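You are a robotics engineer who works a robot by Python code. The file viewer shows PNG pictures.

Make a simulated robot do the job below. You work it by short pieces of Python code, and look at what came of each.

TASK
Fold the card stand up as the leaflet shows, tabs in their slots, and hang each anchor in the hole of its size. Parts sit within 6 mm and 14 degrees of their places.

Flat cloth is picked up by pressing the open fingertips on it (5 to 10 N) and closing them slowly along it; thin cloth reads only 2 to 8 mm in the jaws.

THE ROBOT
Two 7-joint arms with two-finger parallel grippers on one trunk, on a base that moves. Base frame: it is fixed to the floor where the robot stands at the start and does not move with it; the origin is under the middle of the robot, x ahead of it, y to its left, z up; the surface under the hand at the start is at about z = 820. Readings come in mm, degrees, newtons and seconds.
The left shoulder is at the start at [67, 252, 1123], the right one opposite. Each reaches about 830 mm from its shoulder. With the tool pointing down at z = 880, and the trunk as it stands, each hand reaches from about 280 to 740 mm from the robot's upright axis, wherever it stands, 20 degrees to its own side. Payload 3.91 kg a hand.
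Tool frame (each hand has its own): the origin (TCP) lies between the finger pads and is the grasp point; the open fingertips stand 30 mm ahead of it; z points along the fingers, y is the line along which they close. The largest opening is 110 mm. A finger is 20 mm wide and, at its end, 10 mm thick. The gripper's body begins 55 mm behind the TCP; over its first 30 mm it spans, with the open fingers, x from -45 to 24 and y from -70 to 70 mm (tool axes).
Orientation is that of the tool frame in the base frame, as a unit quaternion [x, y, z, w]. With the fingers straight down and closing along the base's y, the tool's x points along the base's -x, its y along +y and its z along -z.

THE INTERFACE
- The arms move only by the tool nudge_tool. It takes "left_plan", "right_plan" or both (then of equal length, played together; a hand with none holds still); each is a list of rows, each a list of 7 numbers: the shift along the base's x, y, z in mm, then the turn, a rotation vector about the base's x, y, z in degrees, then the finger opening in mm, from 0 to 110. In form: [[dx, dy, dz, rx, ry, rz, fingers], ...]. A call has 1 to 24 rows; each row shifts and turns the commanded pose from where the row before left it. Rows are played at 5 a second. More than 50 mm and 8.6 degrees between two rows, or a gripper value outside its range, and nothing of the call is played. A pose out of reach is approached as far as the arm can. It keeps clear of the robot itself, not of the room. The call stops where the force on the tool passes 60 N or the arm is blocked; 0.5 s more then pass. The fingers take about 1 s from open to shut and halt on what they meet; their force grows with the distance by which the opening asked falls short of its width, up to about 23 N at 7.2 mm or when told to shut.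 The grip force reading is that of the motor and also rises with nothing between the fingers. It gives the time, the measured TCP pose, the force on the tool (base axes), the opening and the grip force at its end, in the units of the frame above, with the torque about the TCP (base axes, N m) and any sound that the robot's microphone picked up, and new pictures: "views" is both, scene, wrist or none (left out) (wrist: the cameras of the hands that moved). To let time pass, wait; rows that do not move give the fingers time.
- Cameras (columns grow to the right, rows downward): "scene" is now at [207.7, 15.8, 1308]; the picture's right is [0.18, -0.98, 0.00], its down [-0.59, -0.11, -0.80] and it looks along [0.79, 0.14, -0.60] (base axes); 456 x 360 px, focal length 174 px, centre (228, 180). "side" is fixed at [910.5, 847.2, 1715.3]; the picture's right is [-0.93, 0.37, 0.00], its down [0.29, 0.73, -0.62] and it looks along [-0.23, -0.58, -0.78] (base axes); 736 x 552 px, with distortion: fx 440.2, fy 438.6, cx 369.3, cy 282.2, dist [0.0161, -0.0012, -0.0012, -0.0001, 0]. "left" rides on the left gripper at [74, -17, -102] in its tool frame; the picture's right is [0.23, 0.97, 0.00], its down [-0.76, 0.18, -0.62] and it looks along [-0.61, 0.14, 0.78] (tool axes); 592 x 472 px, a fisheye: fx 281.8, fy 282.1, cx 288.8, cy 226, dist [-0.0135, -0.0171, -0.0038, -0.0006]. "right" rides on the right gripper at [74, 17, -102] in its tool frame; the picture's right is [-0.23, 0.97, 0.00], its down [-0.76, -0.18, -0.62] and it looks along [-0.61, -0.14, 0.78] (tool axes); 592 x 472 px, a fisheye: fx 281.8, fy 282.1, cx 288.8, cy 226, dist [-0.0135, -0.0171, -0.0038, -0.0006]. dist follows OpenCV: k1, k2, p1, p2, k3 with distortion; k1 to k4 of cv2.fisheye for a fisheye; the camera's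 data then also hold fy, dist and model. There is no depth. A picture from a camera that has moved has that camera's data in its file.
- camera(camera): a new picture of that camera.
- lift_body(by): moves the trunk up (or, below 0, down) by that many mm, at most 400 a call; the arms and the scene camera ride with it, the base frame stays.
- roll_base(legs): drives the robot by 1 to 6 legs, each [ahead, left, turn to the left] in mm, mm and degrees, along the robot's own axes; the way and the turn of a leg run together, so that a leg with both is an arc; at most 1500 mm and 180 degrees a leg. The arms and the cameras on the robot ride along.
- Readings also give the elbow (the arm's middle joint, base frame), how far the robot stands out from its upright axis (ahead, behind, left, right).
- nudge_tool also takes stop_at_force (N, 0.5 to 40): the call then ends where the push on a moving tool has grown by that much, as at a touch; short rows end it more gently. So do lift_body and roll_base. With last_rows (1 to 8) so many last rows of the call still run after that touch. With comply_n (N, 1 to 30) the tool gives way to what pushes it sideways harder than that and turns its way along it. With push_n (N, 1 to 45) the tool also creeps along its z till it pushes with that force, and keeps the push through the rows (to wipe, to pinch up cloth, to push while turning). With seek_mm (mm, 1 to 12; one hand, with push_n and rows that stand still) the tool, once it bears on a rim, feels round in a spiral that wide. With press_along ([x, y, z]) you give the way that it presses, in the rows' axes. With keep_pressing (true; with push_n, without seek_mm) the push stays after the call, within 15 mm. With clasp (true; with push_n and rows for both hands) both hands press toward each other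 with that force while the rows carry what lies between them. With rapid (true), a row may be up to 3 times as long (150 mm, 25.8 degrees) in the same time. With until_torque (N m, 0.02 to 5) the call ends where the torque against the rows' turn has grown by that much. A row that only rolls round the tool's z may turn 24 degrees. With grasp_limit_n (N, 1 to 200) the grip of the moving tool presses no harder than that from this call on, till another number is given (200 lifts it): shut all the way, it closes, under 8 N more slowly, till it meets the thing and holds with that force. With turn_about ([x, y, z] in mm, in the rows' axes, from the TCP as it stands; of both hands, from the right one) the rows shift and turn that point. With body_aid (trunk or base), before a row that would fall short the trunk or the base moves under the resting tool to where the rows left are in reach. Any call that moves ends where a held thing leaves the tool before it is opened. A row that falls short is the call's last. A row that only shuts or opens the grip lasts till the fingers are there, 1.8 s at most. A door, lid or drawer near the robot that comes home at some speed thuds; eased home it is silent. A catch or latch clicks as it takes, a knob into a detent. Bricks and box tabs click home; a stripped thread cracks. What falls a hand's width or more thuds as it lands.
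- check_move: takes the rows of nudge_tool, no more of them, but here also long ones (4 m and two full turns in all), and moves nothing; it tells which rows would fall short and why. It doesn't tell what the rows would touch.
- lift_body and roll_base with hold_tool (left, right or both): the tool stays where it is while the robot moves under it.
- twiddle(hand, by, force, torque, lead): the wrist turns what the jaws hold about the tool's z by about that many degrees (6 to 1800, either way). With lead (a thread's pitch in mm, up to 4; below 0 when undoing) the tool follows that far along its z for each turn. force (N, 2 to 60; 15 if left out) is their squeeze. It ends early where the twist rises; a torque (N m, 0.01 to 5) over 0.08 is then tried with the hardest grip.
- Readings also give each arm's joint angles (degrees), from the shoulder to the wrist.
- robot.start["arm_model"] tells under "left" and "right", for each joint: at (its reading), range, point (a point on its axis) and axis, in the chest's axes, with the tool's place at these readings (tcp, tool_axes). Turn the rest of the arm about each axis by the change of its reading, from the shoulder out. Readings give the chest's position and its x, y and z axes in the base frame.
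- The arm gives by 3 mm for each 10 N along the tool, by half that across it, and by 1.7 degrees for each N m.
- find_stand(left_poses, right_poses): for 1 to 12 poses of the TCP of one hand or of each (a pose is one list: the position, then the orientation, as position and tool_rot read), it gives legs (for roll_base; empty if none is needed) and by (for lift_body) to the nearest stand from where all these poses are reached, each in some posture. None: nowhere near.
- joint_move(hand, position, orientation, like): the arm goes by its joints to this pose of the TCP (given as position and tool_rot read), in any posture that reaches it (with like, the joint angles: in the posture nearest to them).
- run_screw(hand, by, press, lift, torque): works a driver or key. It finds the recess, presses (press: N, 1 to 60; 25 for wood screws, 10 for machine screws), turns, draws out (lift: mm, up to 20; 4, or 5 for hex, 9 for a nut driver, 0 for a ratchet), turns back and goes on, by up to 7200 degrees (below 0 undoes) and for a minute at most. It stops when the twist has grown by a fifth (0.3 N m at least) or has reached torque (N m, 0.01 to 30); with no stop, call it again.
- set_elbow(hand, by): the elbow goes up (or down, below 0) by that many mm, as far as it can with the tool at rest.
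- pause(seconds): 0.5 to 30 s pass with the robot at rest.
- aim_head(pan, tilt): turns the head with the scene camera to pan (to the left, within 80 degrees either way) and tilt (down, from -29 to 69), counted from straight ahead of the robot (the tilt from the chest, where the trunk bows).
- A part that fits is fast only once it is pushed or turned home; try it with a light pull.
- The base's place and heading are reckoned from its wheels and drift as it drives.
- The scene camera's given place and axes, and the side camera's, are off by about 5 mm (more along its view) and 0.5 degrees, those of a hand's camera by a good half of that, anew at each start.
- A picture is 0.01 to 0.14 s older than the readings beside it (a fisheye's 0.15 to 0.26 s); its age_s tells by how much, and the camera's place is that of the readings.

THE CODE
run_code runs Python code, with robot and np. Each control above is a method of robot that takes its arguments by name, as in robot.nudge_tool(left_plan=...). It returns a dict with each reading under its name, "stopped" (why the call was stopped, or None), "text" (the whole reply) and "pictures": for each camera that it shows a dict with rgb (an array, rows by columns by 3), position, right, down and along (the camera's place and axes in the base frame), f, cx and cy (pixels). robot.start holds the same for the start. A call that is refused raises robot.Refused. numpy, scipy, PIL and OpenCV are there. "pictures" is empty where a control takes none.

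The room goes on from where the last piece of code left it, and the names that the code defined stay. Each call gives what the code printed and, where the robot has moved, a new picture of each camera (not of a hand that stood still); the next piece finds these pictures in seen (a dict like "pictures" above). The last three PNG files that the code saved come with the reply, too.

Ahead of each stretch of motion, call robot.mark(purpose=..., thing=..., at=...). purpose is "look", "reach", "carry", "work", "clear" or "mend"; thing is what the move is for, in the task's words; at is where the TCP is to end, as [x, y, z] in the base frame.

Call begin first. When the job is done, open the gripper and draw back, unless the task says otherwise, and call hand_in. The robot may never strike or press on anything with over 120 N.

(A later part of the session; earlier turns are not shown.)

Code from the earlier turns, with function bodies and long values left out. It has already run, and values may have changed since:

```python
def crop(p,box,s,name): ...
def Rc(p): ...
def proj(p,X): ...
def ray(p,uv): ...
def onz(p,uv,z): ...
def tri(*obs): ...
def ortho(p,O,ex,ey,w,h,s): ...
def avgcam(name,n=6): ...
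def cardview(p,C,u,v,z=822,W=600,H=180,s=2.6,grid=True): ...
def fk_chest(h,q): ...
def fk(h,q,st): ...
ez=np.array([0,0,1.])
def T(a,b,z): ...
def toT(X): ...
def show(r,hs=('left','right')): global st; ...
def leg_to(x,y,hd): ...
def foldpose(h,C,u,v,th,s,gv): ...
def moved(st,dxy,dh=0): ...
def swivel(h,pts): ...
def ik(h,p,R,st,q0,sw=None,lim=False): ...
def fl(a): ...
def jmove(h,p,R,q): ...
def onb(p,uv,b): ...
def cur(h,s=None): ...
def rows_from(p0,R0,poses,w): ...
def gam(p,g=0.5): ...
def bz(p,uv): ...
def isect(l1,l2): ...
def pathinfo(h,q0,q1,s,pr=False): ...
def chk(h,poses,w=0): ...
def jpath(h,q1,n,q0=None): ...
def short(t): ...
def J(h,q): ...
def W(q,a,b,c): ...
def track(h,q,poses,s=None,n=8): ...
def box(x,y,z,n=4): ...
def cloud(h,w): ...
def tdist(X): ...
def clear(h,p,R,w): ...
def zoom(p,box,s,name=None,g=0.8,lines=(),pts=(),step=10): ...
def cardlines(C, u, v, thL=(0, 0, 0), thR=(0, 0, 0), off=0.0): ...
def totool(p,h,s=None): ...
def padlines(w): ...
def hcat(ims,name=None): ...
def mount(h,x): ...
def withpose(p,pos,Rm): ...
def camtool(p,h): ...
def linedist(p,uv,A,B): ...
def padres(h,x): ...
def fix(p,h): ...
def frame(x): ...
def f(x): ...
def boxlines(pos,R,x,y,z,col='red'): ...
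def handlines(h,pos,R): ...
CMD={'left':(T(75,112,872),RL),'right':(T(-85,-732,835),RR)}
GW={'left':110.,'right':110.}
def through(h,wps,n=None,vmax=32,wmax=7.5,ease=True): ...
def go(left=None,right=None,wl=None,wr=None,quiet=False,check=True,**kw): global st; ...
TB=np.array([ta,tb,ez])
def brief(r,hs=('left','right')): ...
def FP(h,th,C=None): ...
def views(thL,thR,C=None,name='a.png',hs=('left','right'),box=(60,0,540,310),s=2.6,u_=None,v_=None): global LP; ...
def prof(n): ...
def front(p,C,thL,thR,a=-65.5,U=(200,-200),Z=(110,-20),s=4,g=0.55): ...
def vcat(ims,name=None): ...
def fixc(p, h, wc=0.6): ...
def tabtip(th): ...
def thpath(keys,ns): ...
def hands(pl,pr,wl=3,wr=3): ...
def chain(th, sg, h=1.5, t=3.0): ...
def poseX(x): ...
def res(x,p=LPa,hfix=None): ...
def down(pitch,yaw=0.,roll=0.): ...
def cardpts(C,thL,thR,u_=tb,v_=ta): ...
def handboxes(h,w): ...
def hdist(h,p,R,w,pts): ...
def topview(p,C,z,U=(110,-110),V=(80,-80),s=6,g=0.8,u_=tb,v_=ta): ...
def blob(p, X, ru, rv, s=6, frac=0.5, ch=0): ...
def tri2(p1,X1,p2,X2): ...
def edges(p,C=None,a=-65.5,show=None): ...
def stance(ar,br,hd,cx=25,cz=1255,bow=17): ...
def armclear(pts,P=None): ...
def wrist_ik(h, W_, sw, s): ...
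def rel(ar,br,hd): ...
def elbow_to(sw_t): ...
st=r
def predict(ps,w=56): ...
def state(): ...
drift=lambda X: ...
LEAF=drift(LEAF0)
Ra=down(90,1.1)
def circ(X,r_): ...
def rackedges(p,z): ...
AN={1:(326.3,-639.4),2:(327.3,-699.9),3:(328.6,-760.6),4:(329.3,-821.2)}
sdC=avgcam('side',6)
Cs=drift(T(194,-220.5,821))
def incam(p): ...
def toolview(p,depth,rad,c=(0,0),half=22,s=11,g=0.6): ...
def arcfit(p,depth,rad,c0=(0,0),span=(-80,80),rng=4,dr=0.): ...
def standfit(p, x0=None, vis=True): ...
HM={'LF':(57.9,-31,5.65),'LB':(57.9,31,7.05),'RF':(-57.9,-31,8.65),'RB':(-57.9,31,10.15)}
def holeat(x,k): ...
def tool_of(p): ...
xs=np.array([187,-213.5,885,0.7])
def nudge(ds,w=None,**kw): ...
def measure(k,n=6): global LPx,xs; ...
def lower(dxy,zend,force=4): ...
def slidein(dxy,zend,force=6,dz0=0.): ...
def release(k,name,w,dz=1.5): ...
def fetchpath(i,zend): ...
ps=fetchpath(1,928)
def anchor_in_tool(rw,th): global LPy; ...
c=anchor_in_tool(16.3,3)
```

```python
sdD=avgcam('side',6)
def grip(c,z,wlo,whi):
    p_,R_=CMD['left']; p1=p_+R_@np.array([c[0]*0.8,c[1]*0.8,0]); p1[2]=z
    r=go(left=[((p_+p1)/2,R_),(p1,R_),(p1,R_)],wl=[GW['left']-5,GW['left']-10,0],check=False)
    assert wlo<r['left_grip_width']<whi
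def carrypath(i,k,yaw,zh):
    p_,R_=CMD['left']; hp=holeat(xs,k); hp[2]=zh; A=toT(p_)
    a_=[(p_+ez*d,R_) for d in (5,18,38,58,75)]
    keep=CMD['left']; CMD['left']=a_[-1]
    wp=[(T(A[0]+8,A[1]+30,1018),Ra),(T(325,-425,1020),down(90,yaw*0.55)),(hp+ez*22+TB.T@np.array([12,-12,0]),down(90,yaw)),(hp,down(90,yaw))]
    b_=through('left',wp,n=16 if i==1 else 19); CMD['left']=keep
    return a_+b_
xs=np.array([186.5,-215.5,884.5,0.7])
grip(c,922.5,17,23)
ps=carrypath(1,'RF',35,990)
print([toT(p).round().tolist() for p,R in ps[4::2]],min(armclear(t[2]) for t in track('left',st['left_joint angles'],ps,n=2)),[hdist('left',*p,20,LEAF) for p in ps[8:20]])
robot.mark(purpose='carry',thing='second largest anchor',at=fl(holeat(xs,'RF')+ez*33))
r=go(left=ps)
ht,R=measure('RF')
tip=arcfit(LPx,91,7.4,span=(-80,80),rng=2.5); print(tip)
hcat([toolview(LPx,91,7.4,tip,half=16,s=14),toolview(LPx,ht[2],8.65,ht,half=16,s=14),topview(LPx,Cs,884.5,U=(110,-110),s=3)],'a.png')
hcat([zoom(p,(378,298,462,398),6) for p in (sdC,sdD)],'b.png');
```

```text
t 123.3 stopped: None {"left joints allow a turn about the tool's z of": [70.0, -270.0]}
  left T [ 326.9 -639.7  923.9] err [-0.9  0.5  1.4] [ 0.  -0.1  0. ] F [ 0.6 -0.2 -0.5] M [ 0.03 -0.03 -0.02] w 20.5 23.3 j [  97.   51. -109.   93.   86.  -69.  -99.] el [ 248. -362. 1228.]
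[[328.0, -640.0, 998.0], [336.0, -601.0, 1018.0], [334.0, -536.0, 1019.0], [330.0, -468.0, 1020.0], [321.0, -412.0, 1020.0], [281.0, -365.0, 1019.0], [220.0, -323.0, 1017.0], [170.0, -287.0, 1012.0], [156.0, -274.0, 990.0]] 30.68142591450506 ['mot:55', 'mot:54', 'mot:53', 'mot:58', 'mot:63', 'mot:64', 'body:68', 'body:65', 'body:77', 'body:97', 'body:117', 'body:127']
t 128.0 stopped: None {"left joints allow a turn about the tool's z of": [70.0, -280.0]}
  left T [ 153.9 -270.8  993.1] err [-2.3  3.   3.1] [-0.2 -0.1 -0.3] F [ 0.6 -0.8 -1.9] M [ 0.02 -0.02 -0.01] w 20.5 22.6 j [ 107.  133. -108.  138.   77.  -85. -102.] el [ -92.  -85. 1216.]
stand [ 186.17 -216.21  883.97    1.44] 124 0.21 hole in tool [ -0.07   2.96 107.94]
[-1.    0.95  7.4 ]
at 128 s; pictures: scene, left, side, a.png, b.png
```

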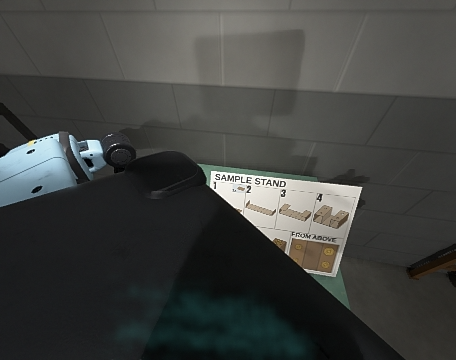

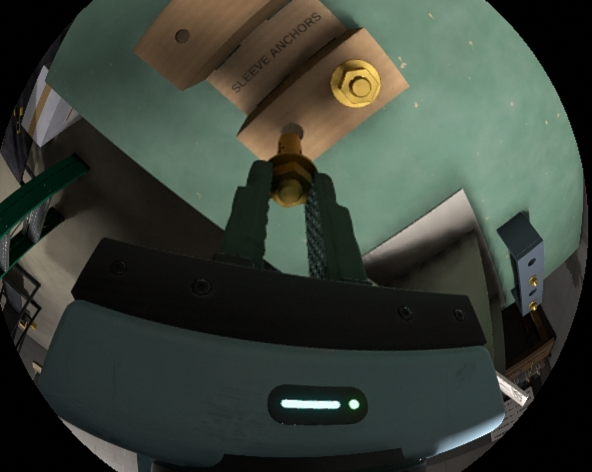

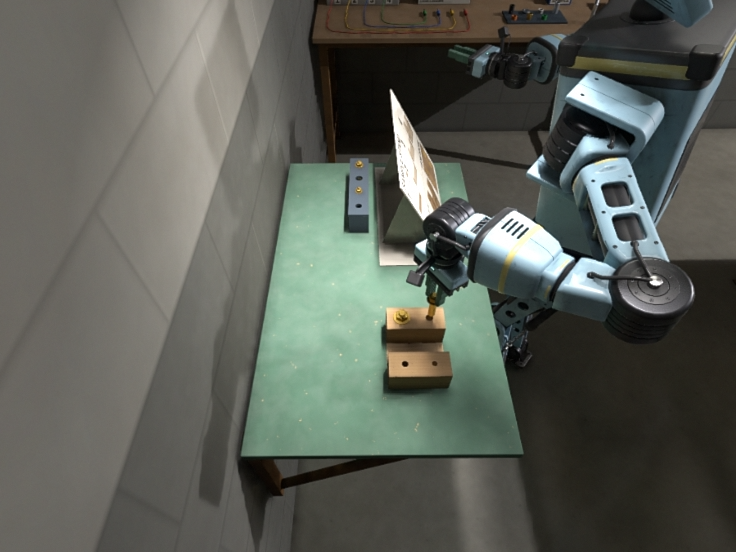

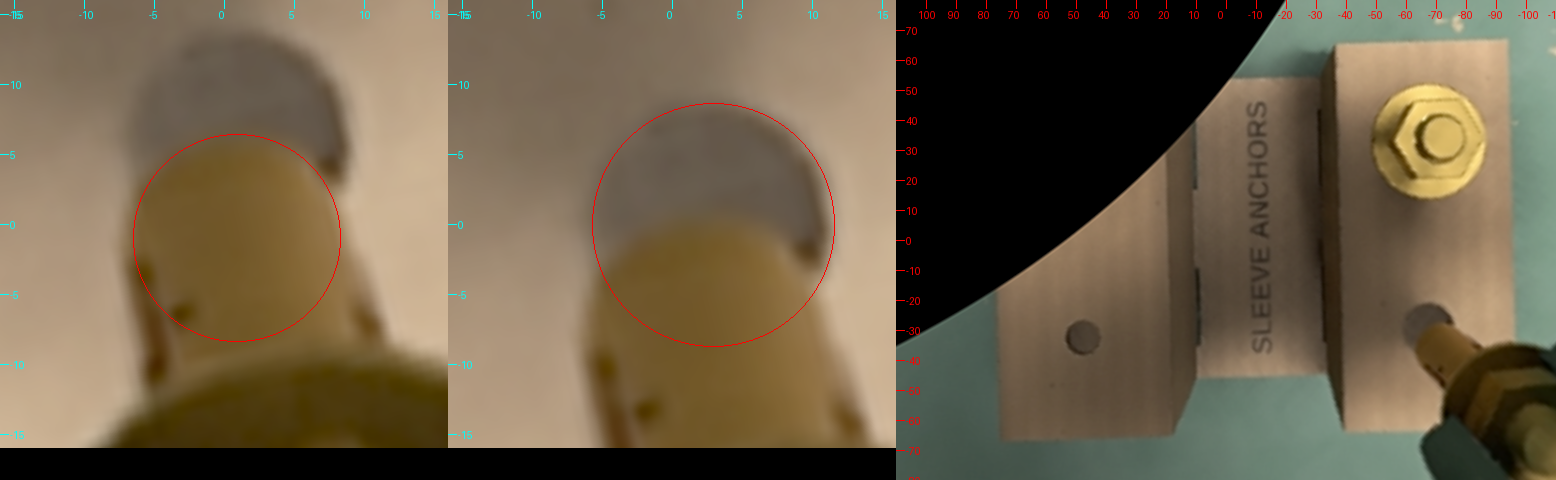

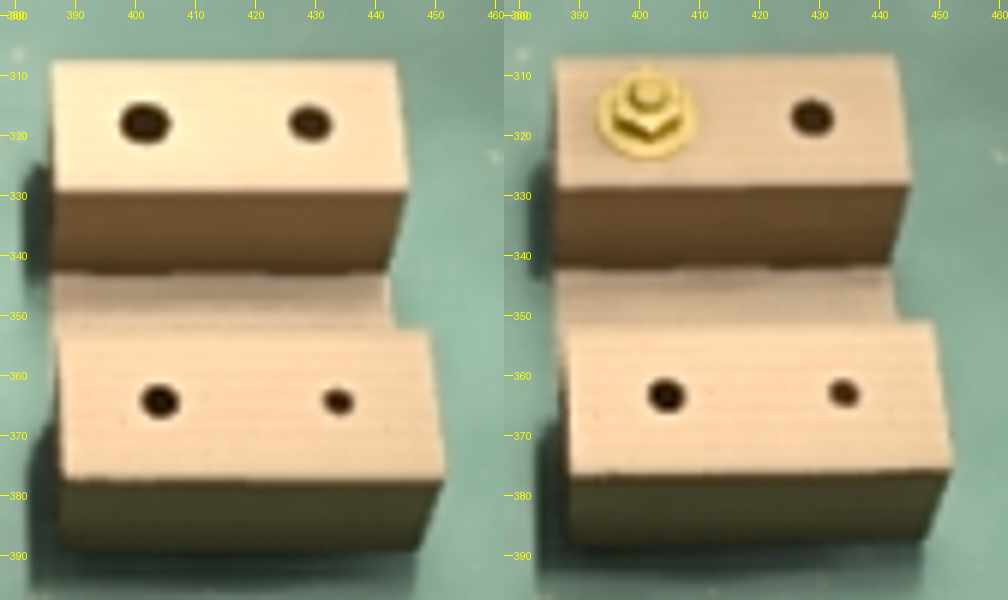

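```python
print('washer',arcfit(LPx,33.3,16.3,span=(-55,55),rng=2.5))
for i in range(3):
    r=robot.pause(seconds=0.6); st=r; print(r['clock'],TB@(cur('left')[0]-CMD['left'][0]),r['chest position'],r['robot x, y, heading']); ht,R=measure('RF',3)
```

```text
washer [-1.15  0.2  16.3 ]
128.6 [-2.21  2.92  3.2 ] [77.4, 223.1, 1253.9] [79.8, 217.6, -57.6]
stand [ 186.5  -217.2   883.93    1.49] 124 0.28 hole in tool [ -0.41   3.93 108.02]
129.2 [-2.17  2.83  3.2 ] [77.4, 223.1, 1253.9] [79.9, 217.6, -57.6]
stand [ 186.51 -217.13  884.02    1.45] 122 0.21 hole in tool [ -0.36   3.77 107.96]
129.8 [-2.08  2.86  3.2 ] [77.4, 223.1, 1253.9] [79.9, 217.5, -57.6]
stand [ 186.5  -217.14  883.99    1.44] 121 0.22 hole in tool [ -0.4    3.76 108.  ]
at 130 s; pictures: scene, side
```

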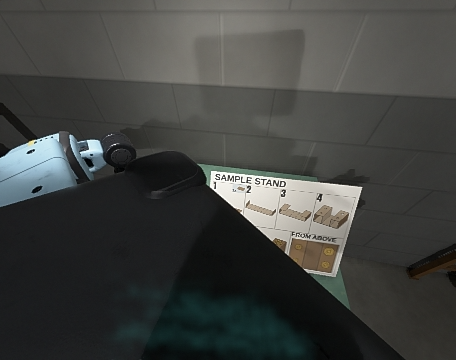

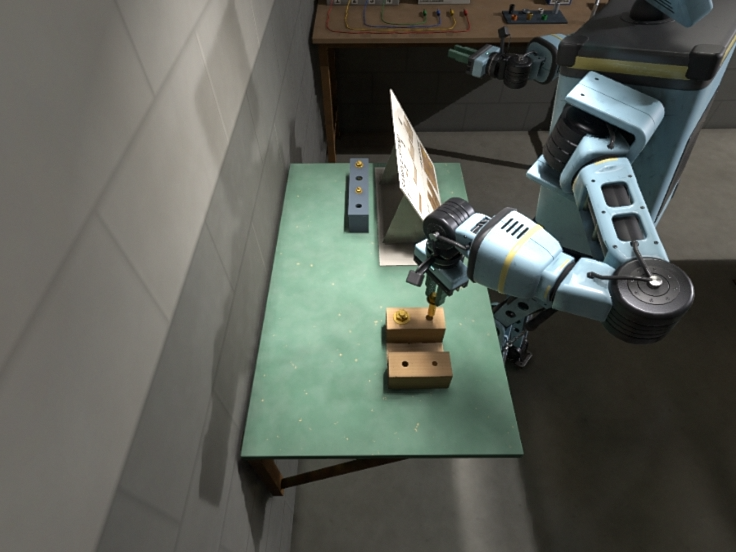

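```python
def approach(dxy,dz):
    p_,R_=CMD['left']; p1=p_+R_@np.array([dxy[0],dxy[1],0])
    return go(left=[(p1-ez*dz*f,R_) for f in (0.4,0.8,1.0,1.0)],check=False,quiet=True)
def tipfit(p,rad,depth):
    t=arcfit(p,depth,rad,span=(-80,80),rng=2.5); return t
tip=tipfit(LPx,7.3,86.5); print('tip',tip)
r=approach((-0.5,3.1),19)
ht,R=measure('RF')
hcat([toolview(LPx,86.5,7.3,tip,half=16,s=14),toolview(LPx,ht[2],8.65,ht,half=16,s=14)],'a.png');
```

```text
tip [0.8 0.5 7.3]
stand [ 186.29 -216.89  883.78    1.51] 121 0.22 hole in tool [-0.35  0.69 88.26]
at 131 s; pictures: scene, left, side, a.png
```

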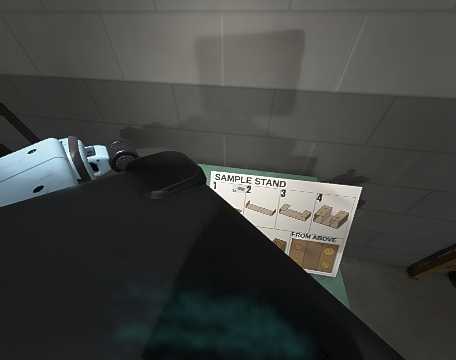

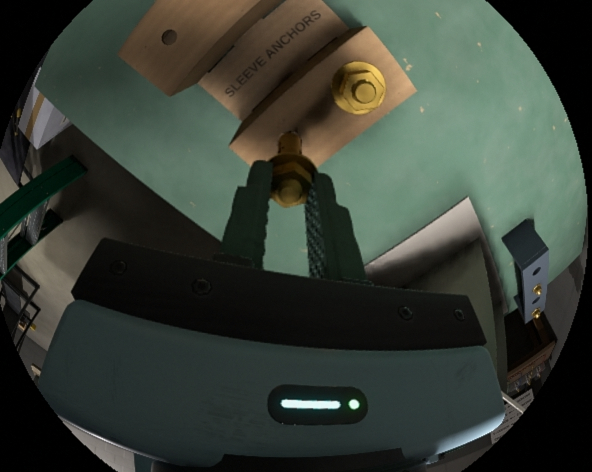

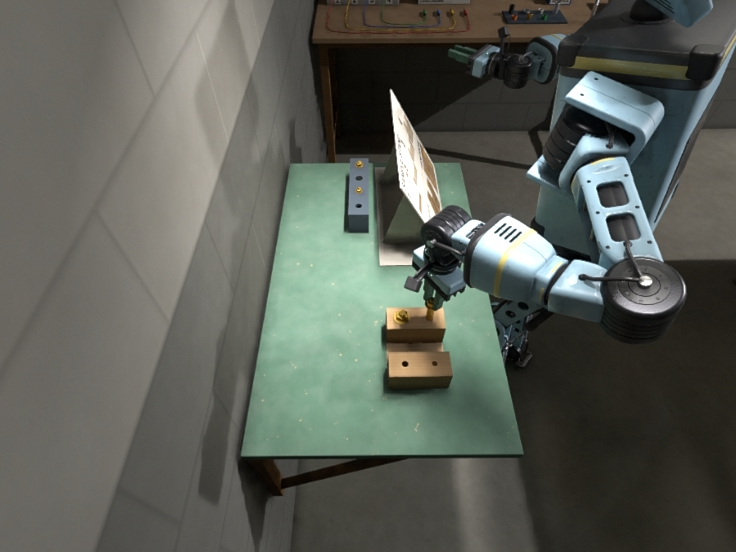

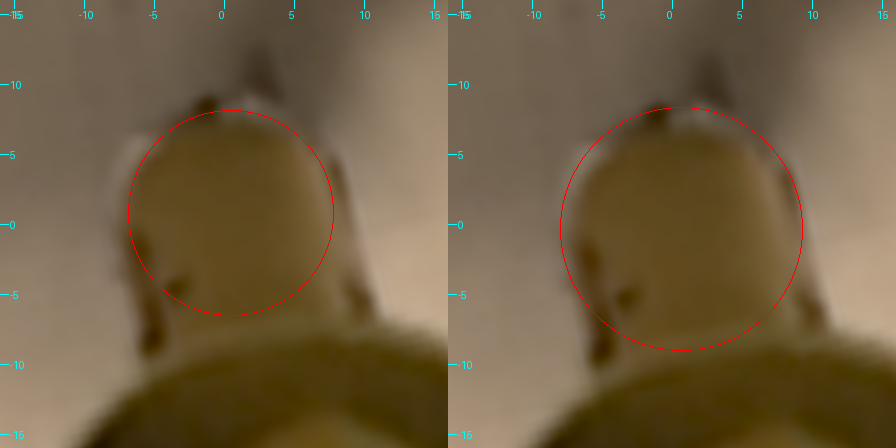

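```python
state()
```

```text
swivel 94 clear 163
at 131 s; pictures: none, as the robot has not moved
```

```python
p_,R_=CMD['left']
robot.mark(purpose='carry',thing='second largest anchor',at=fl(np.r_[p_[:2],916.5]))
r=lower((-0.4,0.1),913.5)
```

```text
stopped [ 156.55 -276.09  918.5 ] [-0.17  0.15  0.4 ] 20.5 None
at 134 s; pictures: scene, right, left, side
```

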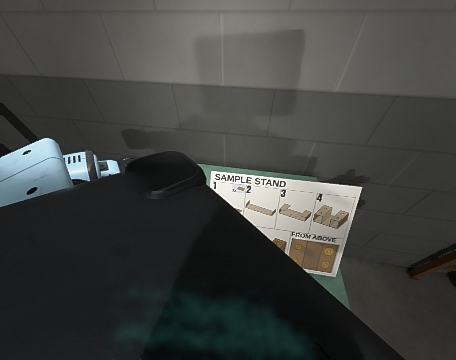

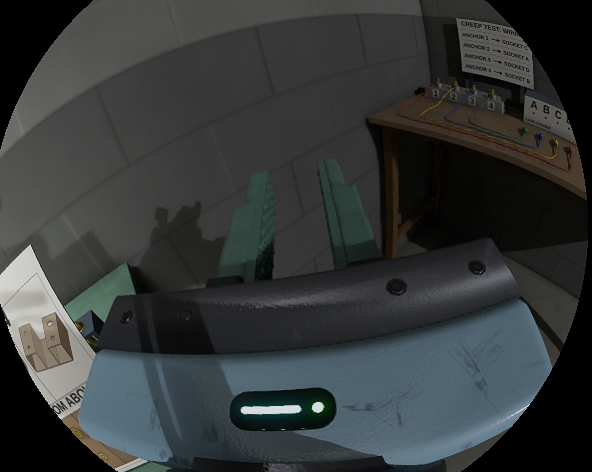

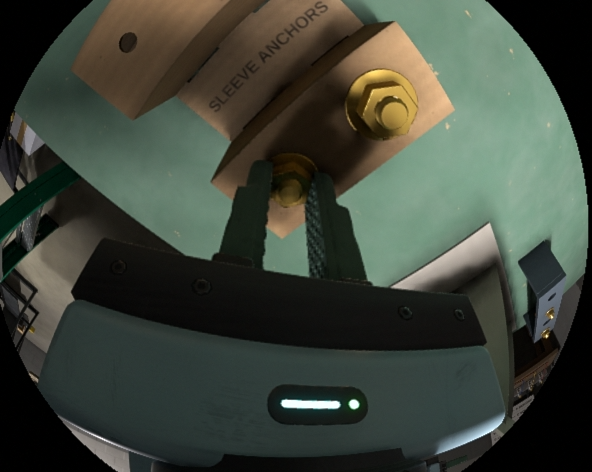

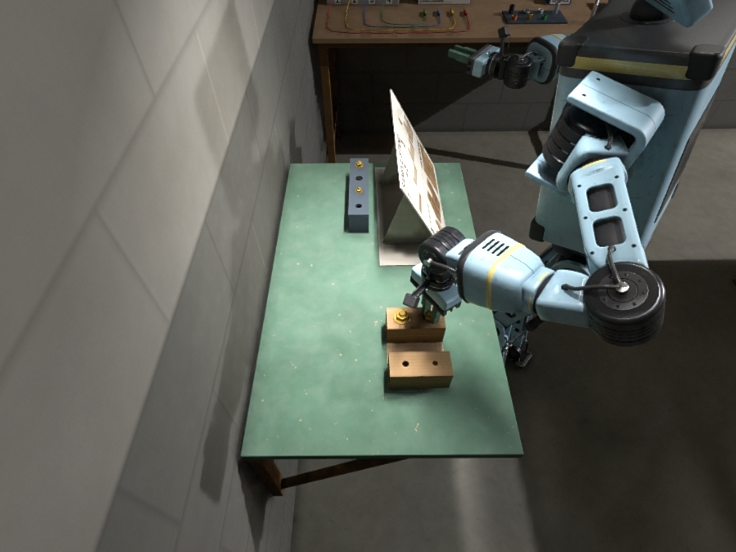

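```python
print(r['text'][:600])
ht,R=measure('RF')
keep=CMD['left']
CMD['left']=(keep[0]-ez*1.5,keep[1])
ps=fetchpath(4,928)
CMD['left']=keep
predict(ps,34)
```

```text
clock: 134.4
left_position: [573.6, 387.5, 918.5]
left_tool_rot: [0.993, 0.119, 0.0, 0.002]
left_contact_force: [-0.1, 0.2, 0.4]
left_moment: [0.02, 0.01, -0.04]
left_grip_width: 20.5
left_grasp_force: 22.7
left_joint angles: [108.6, 129.3, -124.5, 133.3, 66.3, -74.0, -99.7]
left_elbow: [431.3, 644.6, 1203.4]
right_position: [153.5, -345.9, 1088.1]
right_tool_rot: [0.62, -0.341, 0.618, 0.343]
right_contact_force: [0.3, 0.8, 0.2]
right_moment: [-0.01, 0.02, -0.02]
right_grip_width: 24.6
right_grasp_force: 0.1
right_joint angles: [64.6, 56.3, -80.5, 124.7, -29.6, -68.4, -84.1]
right_elbow: [-255
stand [ 186.42 -217.07  884.53    2.09] 111 0.19 hole in tool [ 0.82  0.32 34.45]
    [ 157. -276.  936.] [ 108.  130. -121.  135.   68.  -76. -100.] 0.0 sw 97 clear 152 body:126
    [ 157. -276.  958.] [ 108.  131. -116.  136.   72.  -79. -101.] 0.0 sw 95 clear 156 body:126
    [ 171. -284.  966.] [ 108.  128. -115.  135.   73.  -81. -103.] 0.0 sw 94 clear 148 body:117
    [ 197. -299.  972.] [ 110.  122. -114.  132.   75.  -82. -103.] 0.0 sw 93 clear 131 body:101
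    [ 231. -320.  977.] [ 112.  115. -114.  128.   78.  -82. -103.] 0.0 sw 93 clear 111 body:80
    [ 265. -344.  981.] [ 113.  106. -115.  122.   80.  -81. -103.] 0.0 sw 94 clear 96 body:67
    [ 295. -371.  984.] [ 113.   99. -116.  117.   82.  -80. -104.] 0.0 sw 96 clear 87 j6:67
    [ 314. -397.  985.] [ 113.   93. -116.  113.   84.  -78. -104.] 0.0 sw 97 clear 82 mot:64
    [ 319. -421.  985.] [ 113.   88. -117.  112.   85.  -77. -103.] 0.0 sw 99 clear 74 mot:56
    [ 321. -447.  985.] [ 112.   84. -117.  111.   86.  -76. -101.] 0.0 sw 100 clear 68 mot:51
    [ 323. -476.  985.] [ 112.   79. -117.  110.   87.  -75.  -99.] 0.0 sw 101 clear 67 mot:46
    [ 325. -506.  985.] [ 111.   74. -116.  109.   88.  -74.  -97.] 0.0 sw 102 clear 66 mot:47
    [ 327. -538.  985.] [ 110.   68. -116.  106.   89.  -73.  -95.] 0.0 sw 104 clear 64 mot:48
    [ 328. -571.  985.] [ 109.   63. -115.  103.   90.  -73.  -94.] 0.0 sw 104 clear 66 mot:49
    [ 329. -605.  985.] [ 108.   57. -114.  100.   92.  -72.  -93.] 0.0 sw 105 clear 68 mot:49
    [ 330. -638.  985.] [ 107.   52. -113.   96.   93.  -72.  -93.] 0.0 sw 106 clear 69 mot:49
    [ 331. -672.  985.] [ 106.   46. -112.   91.   94.  -72.  -93.] 0.0 sw 106 clear 68 mot:50
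    [ 332. -704.  985.] [ 105.   41. -111.   86.   95.  -72.  -94.] 0.0 sw 106 clear 68 mot:50
    [ 332. -736.  985.] [ 104.   36. -110.   81.   97.  -73.  -96.] 0.0 sw 106 clear 68 mot:49
    [ 332. -766.  985.] [ 103.   30. -110.   74.   98.  -74.  -98.] 0.0 sw 106 clear 66 mot:49
    [ 331. -801.  976.] [ 101.   24. -109.   66.   99.  -74. -100.] 0.0 sw 106 clear 57 mot:47
    [ 329. -821.  958.] [  99.   19. -109.   60.   99.  -73. -103.] 0.0 sw 106 clear 41 j6:43
    [ 329. -821.  939.] [  97.   19. -109.   58.   98.  -71. -104.] 0.0 sw 107 clear 29 j6:40
    [ 329. -821.  928.] [  96.   18. -109.   57.   98.  -71. -104.] 0.0 sw 107 clear 22 j6:40
at 134 s; pictures: none, as the robot has not moved
```

```python
print(toT(LEAF[0]),toT(LEAF[-1]),len(LEAF))
```

```text
[  77.36 -475.31  827.  ] [ 241.04 -897.79 1087.  ] 960
at 134 s; pictures: none, as the robot has not moved
```

```python
r=release('RF','second largest anchor',34,dz=1.0); print(r['left_grip_width'],r['left_contact_force'],r.get('heard'))
ps=fetchpath(4,934)
robot.mark(purpose='reach',thing='second smallest anchor',at=fl(T(*AN[4],922)))
r=go(left=ps,wl=34,stop_at_force=None) if False else go(left=ps,wl=34)
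state()
c=anchor_in_tool(13.1,2)
```

```text
34.3 [-0.4, -0.8, 3.4] None
t 140.3 stopped: None {"left joints allow a turn about the tool's z of": [60.0, -280.0]}
  left T [ 328.5 -821.   935.1] err [-0.8  0.2  1.1] [-0.   0.   0.1] F [0.3 0.8 0.1] M [ 0.02 -0.    0.  ] w 34.2 0.1 j [  96.   19. -109.   58.   98.  -71. -103.] el [ 228. -549. 1219.]
swivel 106 clear 24
depth 45.1 washer in tool [ 0.4 -1.1 13.1]
at 140 s; pictures: scene, right, left, side, a.png
```

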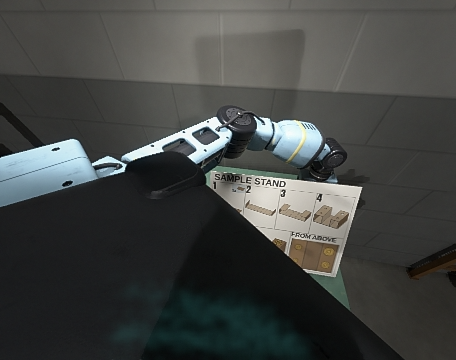

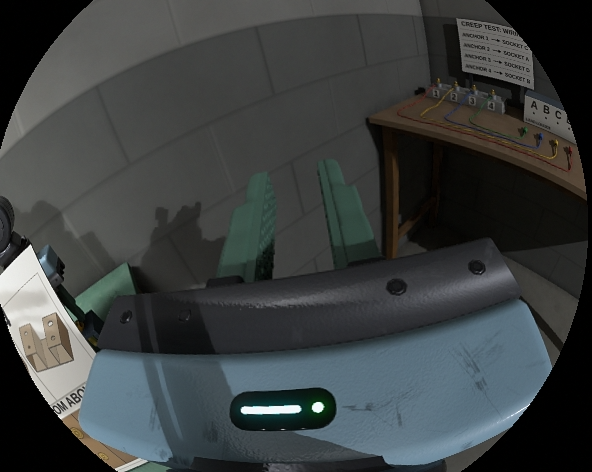

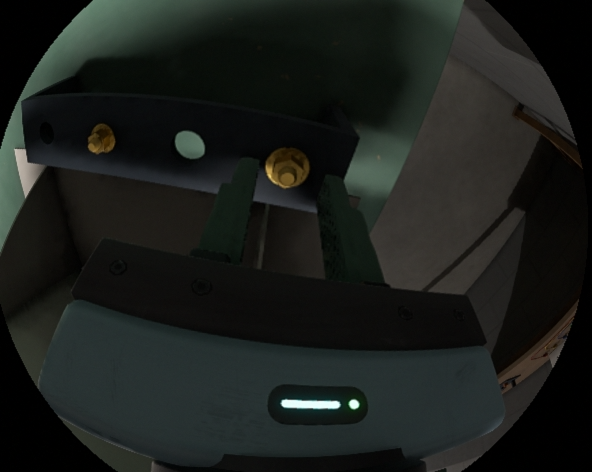

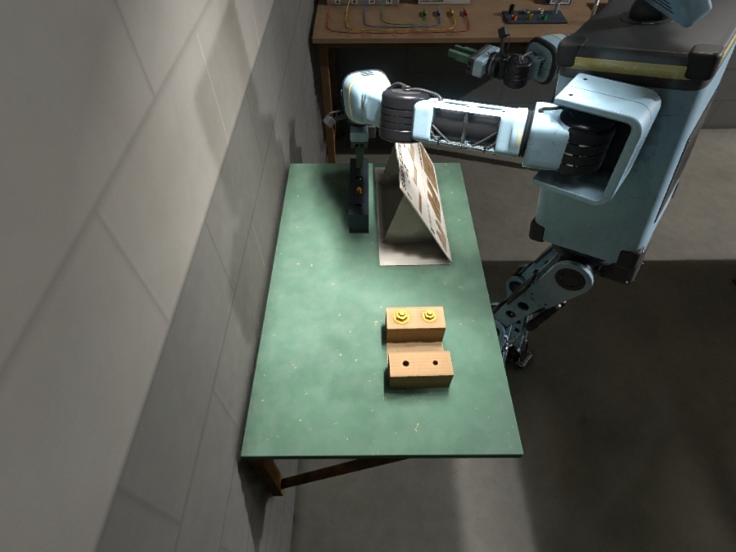

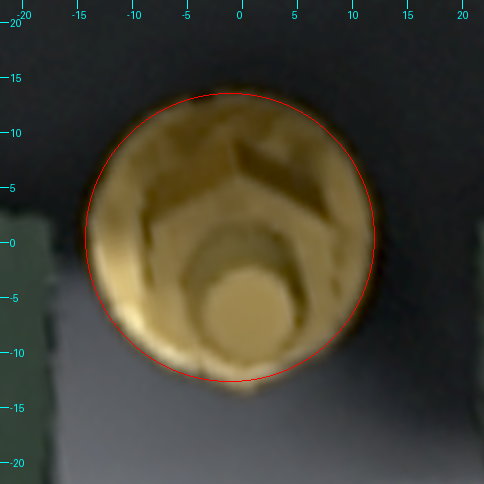

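```python
grip(c,921.0,13,19); state()
ps=carrypath(4,'LB',50,986); predict(ps,16)
```

```text
t 141.5 stopped: None {"left joints allow a turn about the tool's z of": [60.0, -280.0]}
  left T [ 328.9 -819.7  924.3] err [-0.7  0.6  3.3] [ 0.  -0.1  0.1] F [0.9 0.  6.1] M [0.04 0.05 0.01] w 15.5 22.4 j [  95.   18. -109.   57.   97.  -70. -104.] el [ 225. -546. 1211.]
swivel 106 clear 20
    [ 330. -820.  926.] [  95.   19. -109.   57.   97.  -71. -104.] 0.0 sw 106 clear 22 j6:40
    [ 330. -820.  939.] [  97.   19. -108.   59.   98.  -72. -103.] 0.0 sw 106 clear 29 j6:40
    [ 330. -820.  959.] [  99.   20. -108.   60.   98.  -73. -103.] 0.0 sw 106 clear 42 j6:44
    [ 330. -820.  979.] [ 101.   20. -107.   62.   99.  -75. -102.] 0.0 sw 105 clear 56 mot:46
    [ 330. -820.  996.] [ 102.   21. -107.   62.   99.  -77. -102.] 0.0 sw 105 clear 68 mot:46
    [ 335. -805. 1011.] [ 104.   24. -107.   66.  100.  -78. -102.] 0.0 sw 105 clear 83 mot:51
    [ 338. -771. 1018.] [ 106.   30. -107.   73.   99.  -77.  -99.] 0.0 sw 105 clear 92 mot:55
    [ 337. -733. 1019.] [ 107.   37. -108.   81.   98.  -77.  -95.] 0.0 sw 105 clear 94 mot:54
    [ 337. -694. 1019.] [ 108.   43. -109.   88.   97.  -77.  -92.] 0.0 sw 104 clear 95 mot:54
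    [ 336. -653. 1019.] [ 110.   50. -110.   94.   95.  -77.  -90.] 0.0 sw 104 clear 95 mot:53
    [ 334. -611. 1020.] [ 111.   57. -111.  100.   94.  -77.  -88.] 0.0 sw 103 clear 94 mot:52
    [ 333. -569. 1020.] [ 112.   64. -112.  104.   92.  -78.  -88.] 0.0 sw 101 clear 92 mot:51
    [ 331. -527. 1020.] [ 113.   71. -113.  107.   91.  -79.  -88.] 0.0 sw 100 clear 88 mot:50
    [ 329. -485. 1020.] [ 114.   78. -113.  110.   90.  -80.  -89.] 0.0 sw 98 clear 94 mot:49
    [ 326. -444. 1020.] [ 115.   85. -113.  112.   88.  -82.  -91.] 0.0 sw 96 clear 97 mot:55
    [ 323. -405. 1020.] [ 116.   92. -112.  113.   87.  -84.  -93.] 0.0 sw 94 clear 107 mot:70
    [ 315. -363. 1020.] [ 116.   99. -111.  114.   86.  -86.  -95.] 0.0 sw 91 clear 124 mot:90
    [ 302. -320. 1019.] [ 116.  106. -109.  115.   84.  -88.  -98.] 0.0 sw 89 clear 147 mot:120
    [ 286. -277. 1018.] [ 115.  113. -107.  115.   83.  -90. -101.] 0.0 sw 87 clear 175 body:150
    [ 269. -238. 1016.] [ 115.  119. -106.  115.   82.  -90. -104.] 0.0 sw 86 clear 204 body:180
    [ 251. -203. 1013.] [ 114.  125. -104.  114.   82.  -91. -107.] 0.0 sw 85 clear 232 body:210
    [ 233. -175. 1009.] [ 113.  129. -103.  114.   81.  -91. -109.] 0.0 sw 85 clear 256 body:236
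    [ 222. -162.  998.] [ 113.  132. -104.  114.   80.  -89. -111.] 0.0 sw 86 clear 265 j6:247
    [ 217. -157.  986.] [ 113.  133. -106.  113.   79.  -87. -111.] 0.0 sw 87 clear 266 j6:249
at 142 s; pictures: scene, right, left, side
```

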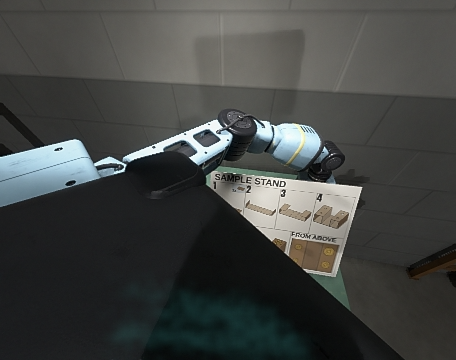

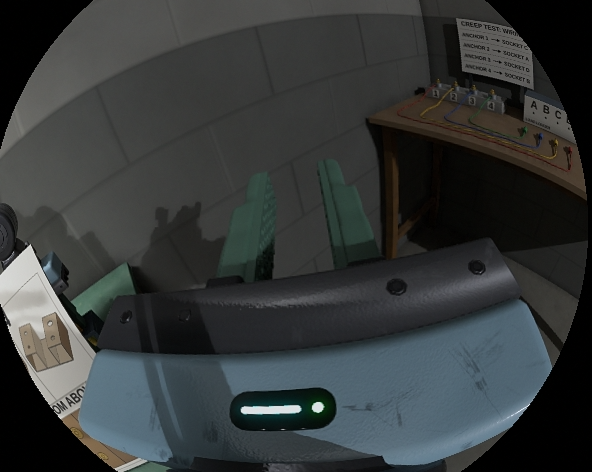

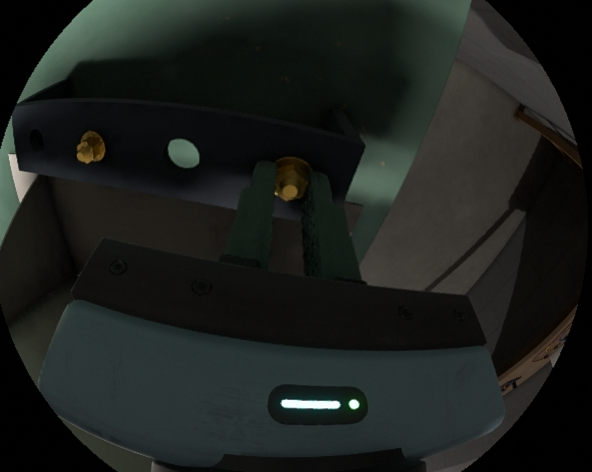

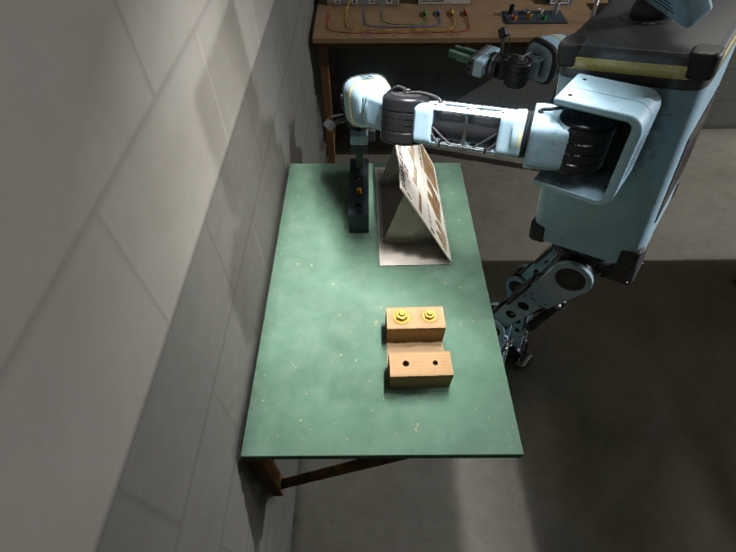

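```python
hp=holeat(xs,'LB')
robot.mark(purpose='carry',thing='second smallest anchor',at=fl(np.r_[hp[:2],918]))
r=go(left=ps); state()
ht,R=measure('LB')
for d in (78,82,86): print(d,tipfit(LPx,5.9,d))
toolview(LPx,82,5.9,(0.3,0.4)).save('a.png')
```

```text
t 146.8 stopped: None {"left joints allow a turn about the tool's z of": [60.0, -290.0]}
  left T [ 216.  -157.   985.3] err [-0.8  0.3 -0.7] [0.1 0.1 0. ] F [-0.5  0.5 -1.2] M [ 0.02 -0.02  0.  ] w 15.5 22.7 j [ 115.  133. -107.  114.   78.  -89. -111.] el [ -84.  -87. 1190.]
swivel 85 clear 265
stand [ 185.42 -216.11  883.38    1.97] 64 0.17 hole in tool [ -1.11  -1.33 102.38]
78 [ 2.45 -0.55  5.9 ]
82 [ 1.25 -0.25  5.9 ]
86 [-0.1  0.2  5.9]
at 147 s; pictures: scene, right, left, side, a.png
```

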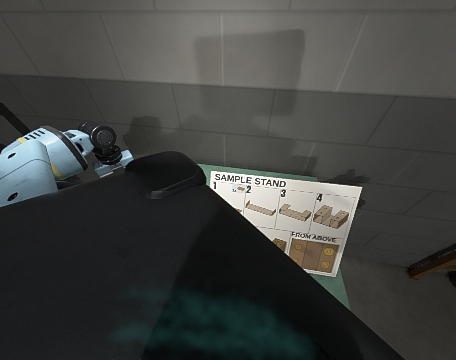

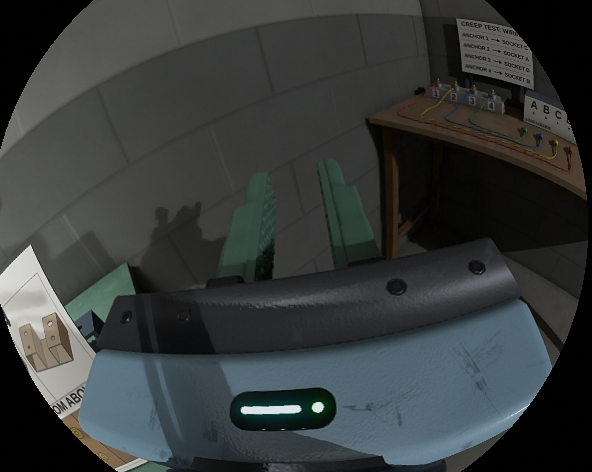

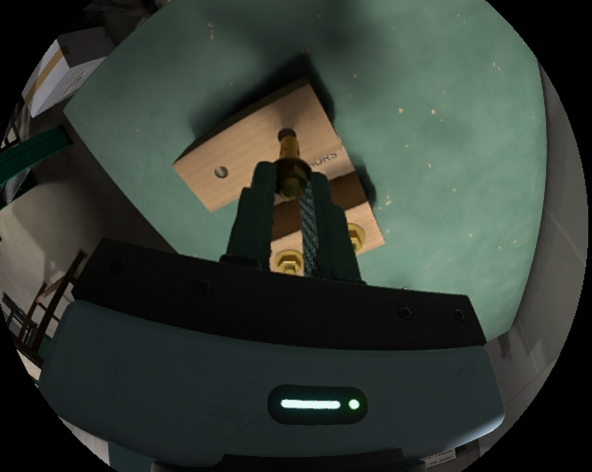

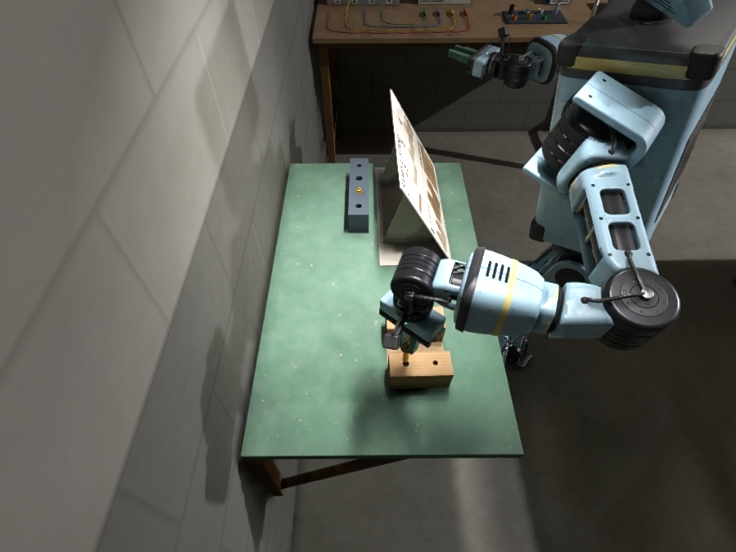

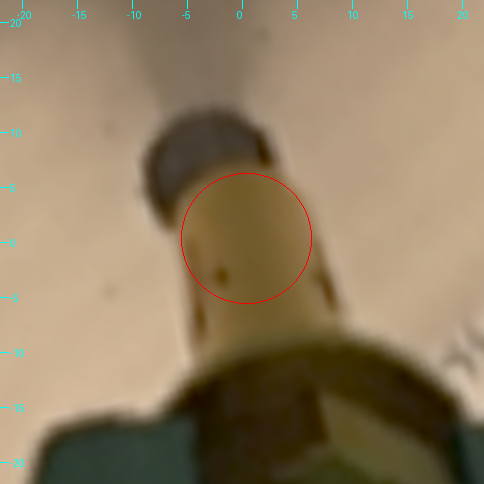

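```python
print(HM)
for d in (101,102.4): print(d,arcfit(LPx,d,7.05,span=(-80,70),rng=4))
tp,R=tool_of(LPx); print(toT(tp))
```

```text
{'LF': (57.9, -31, 5.65), 'LB': (57.9, 31, 7.05), 'RF': (-57.9, -31, 8.65), 'RB': (-57.9, 31, 10.15)}
101 [-1.6  -1.45  7.05]
102.4 [-2.05 -1.3   7.05]
[ 216.26 -157.28  985.76]
at 147 s; pictures: none, as the robot has not moved
```

```python
r=approach((-1.6,-1.4),14.5); print(toT(r['left_position']),toT(CMD['left'][0]),r['left_contact_force'])
ht,R=measure('LB')
print(tipfit(LPx,5.9,85))
toolview(LPx,ht[2],7.05,ht[:2]).save('a.png')
```

```text
[ 213.73 -158.81  972.  ] [ 214.69 -157.55  971.5 ] [0.2, 0.0, -0.7]
stand [ 186.27 -217.6   883.62    2.03] 57 0.1 hole in tool [ 0.18  0.74 88.26]
[2.15 0.65 5.9 ]
at 148 s; pictures: scene, left, side, a.png
```

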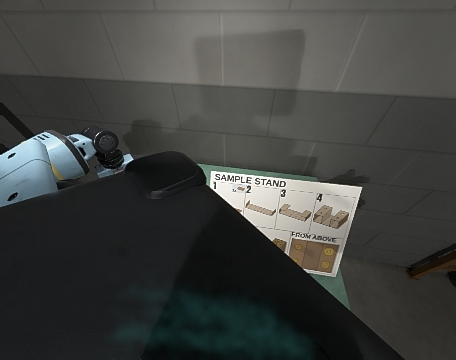

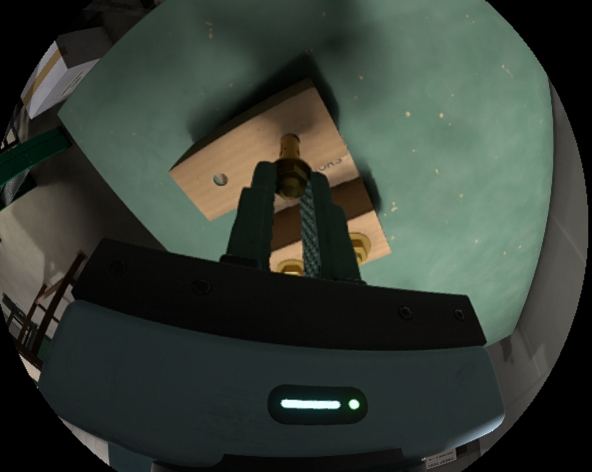

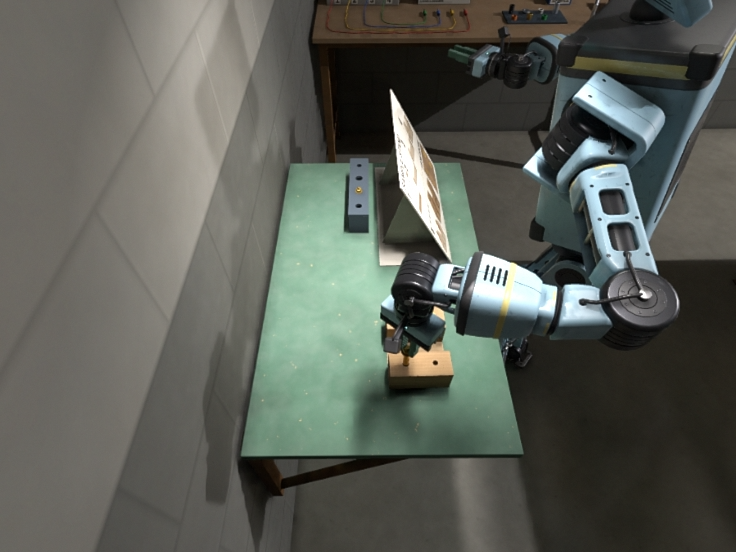

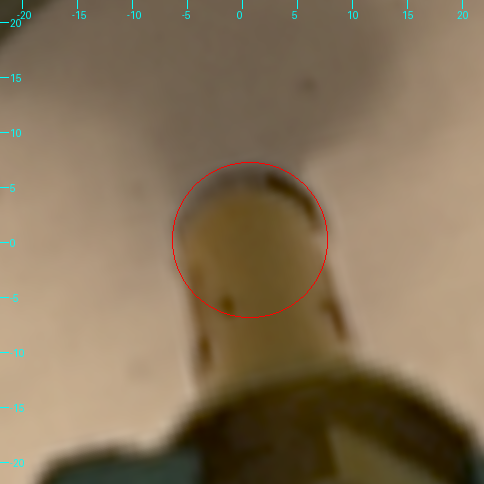

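```python
r=lower((-0.1,0.4),916)
ht,R=measure('LB')
toolview(LPx,ht[2],7.05,ht[:2]).save('a.png')
```

```text
stopped [ 215.44 -160.19  967.1 ] [ 0.61 -0.19 -0.1 ] 15.5 None
stand [ 186.32 -217.63  886.08    2.01] 58 0.11 hole in tool [ 0.82 -0.81 81.23]
at 149 s; pictures: scene, left, side, a.png
```

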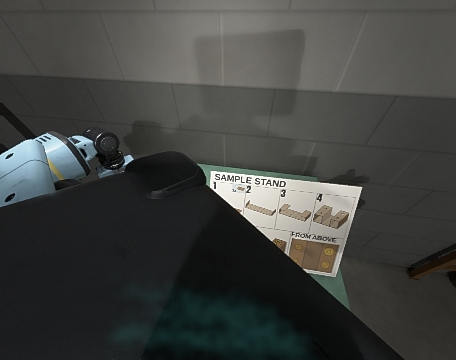

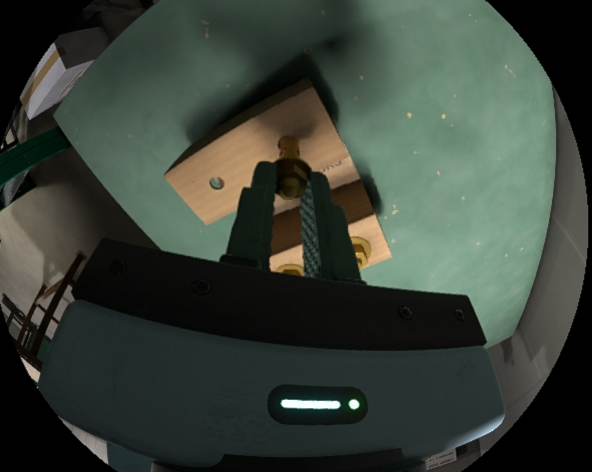

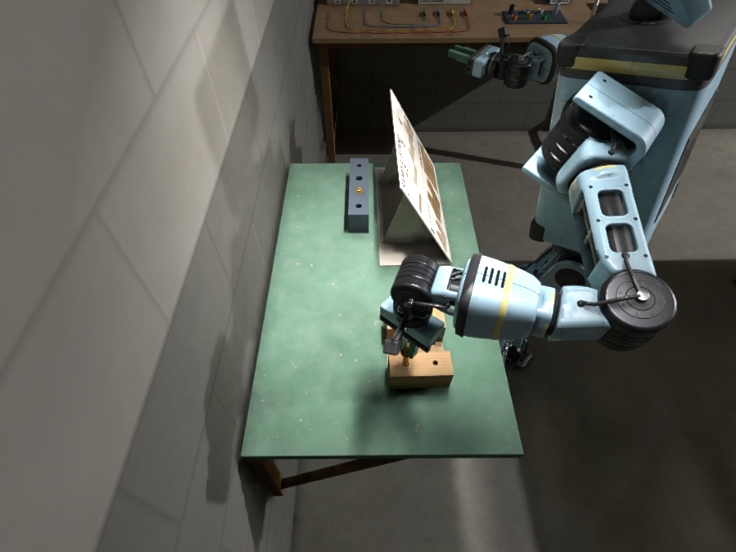

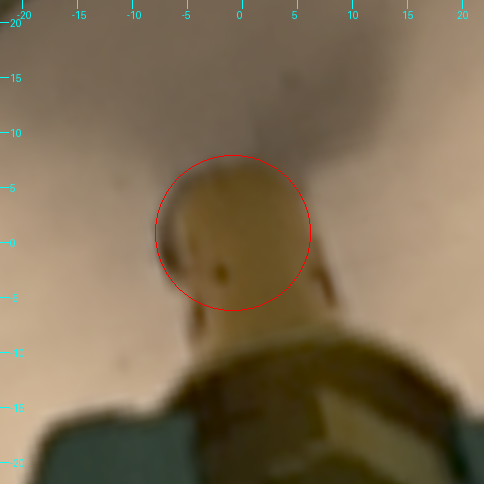

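```python
r=slidein((-0.8,-0.6),916.5)
ht,R=measure('LB')
toolview(LPx,ht[2],7.05,ht[:2]).save('a.png')
```

```text
stopped in row 6 (le [ 213.52 -159.65  966.  ] [ 0.45 -0.04  0.4 ] 15.5 None
stand [ 185.72 -217.98  885.05    2.09] 56 0.11 hole in tool [ 0.45  0.82 81.14]
at 151 s; pictures: scene, side, a.png
```

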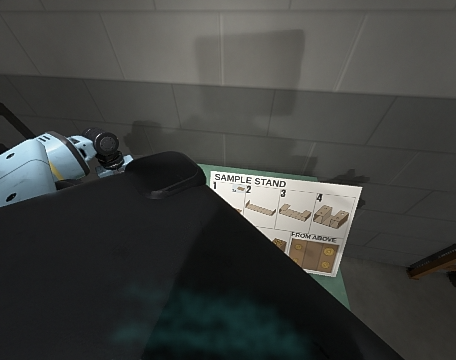

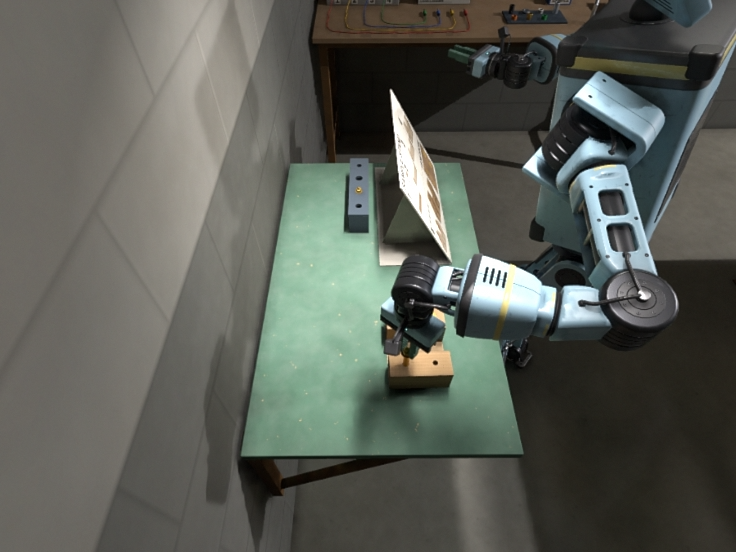

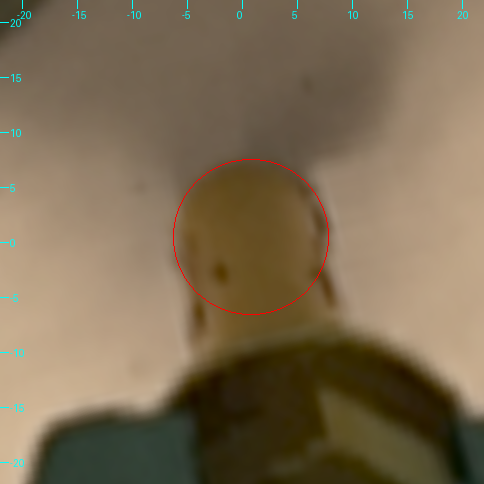

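```python
r=slidein((-1.5,0.6),916.5)
ht,R=measure('LB')
toolview(LPx,ht[2],7.05,ht[:2]).save('a.png')
```

```text
stopped in row 17 (l [ 213.71 -160.43  919.3 ] [-0.33  0.3   0.4 ] 15.5 None
stand [ 185.96 -218.49  885.85    1.85] 42 0.09 hole in tool [ 1.55  0.28 33.67]
at 155 s; pictures: scene, left, side, a.png
```

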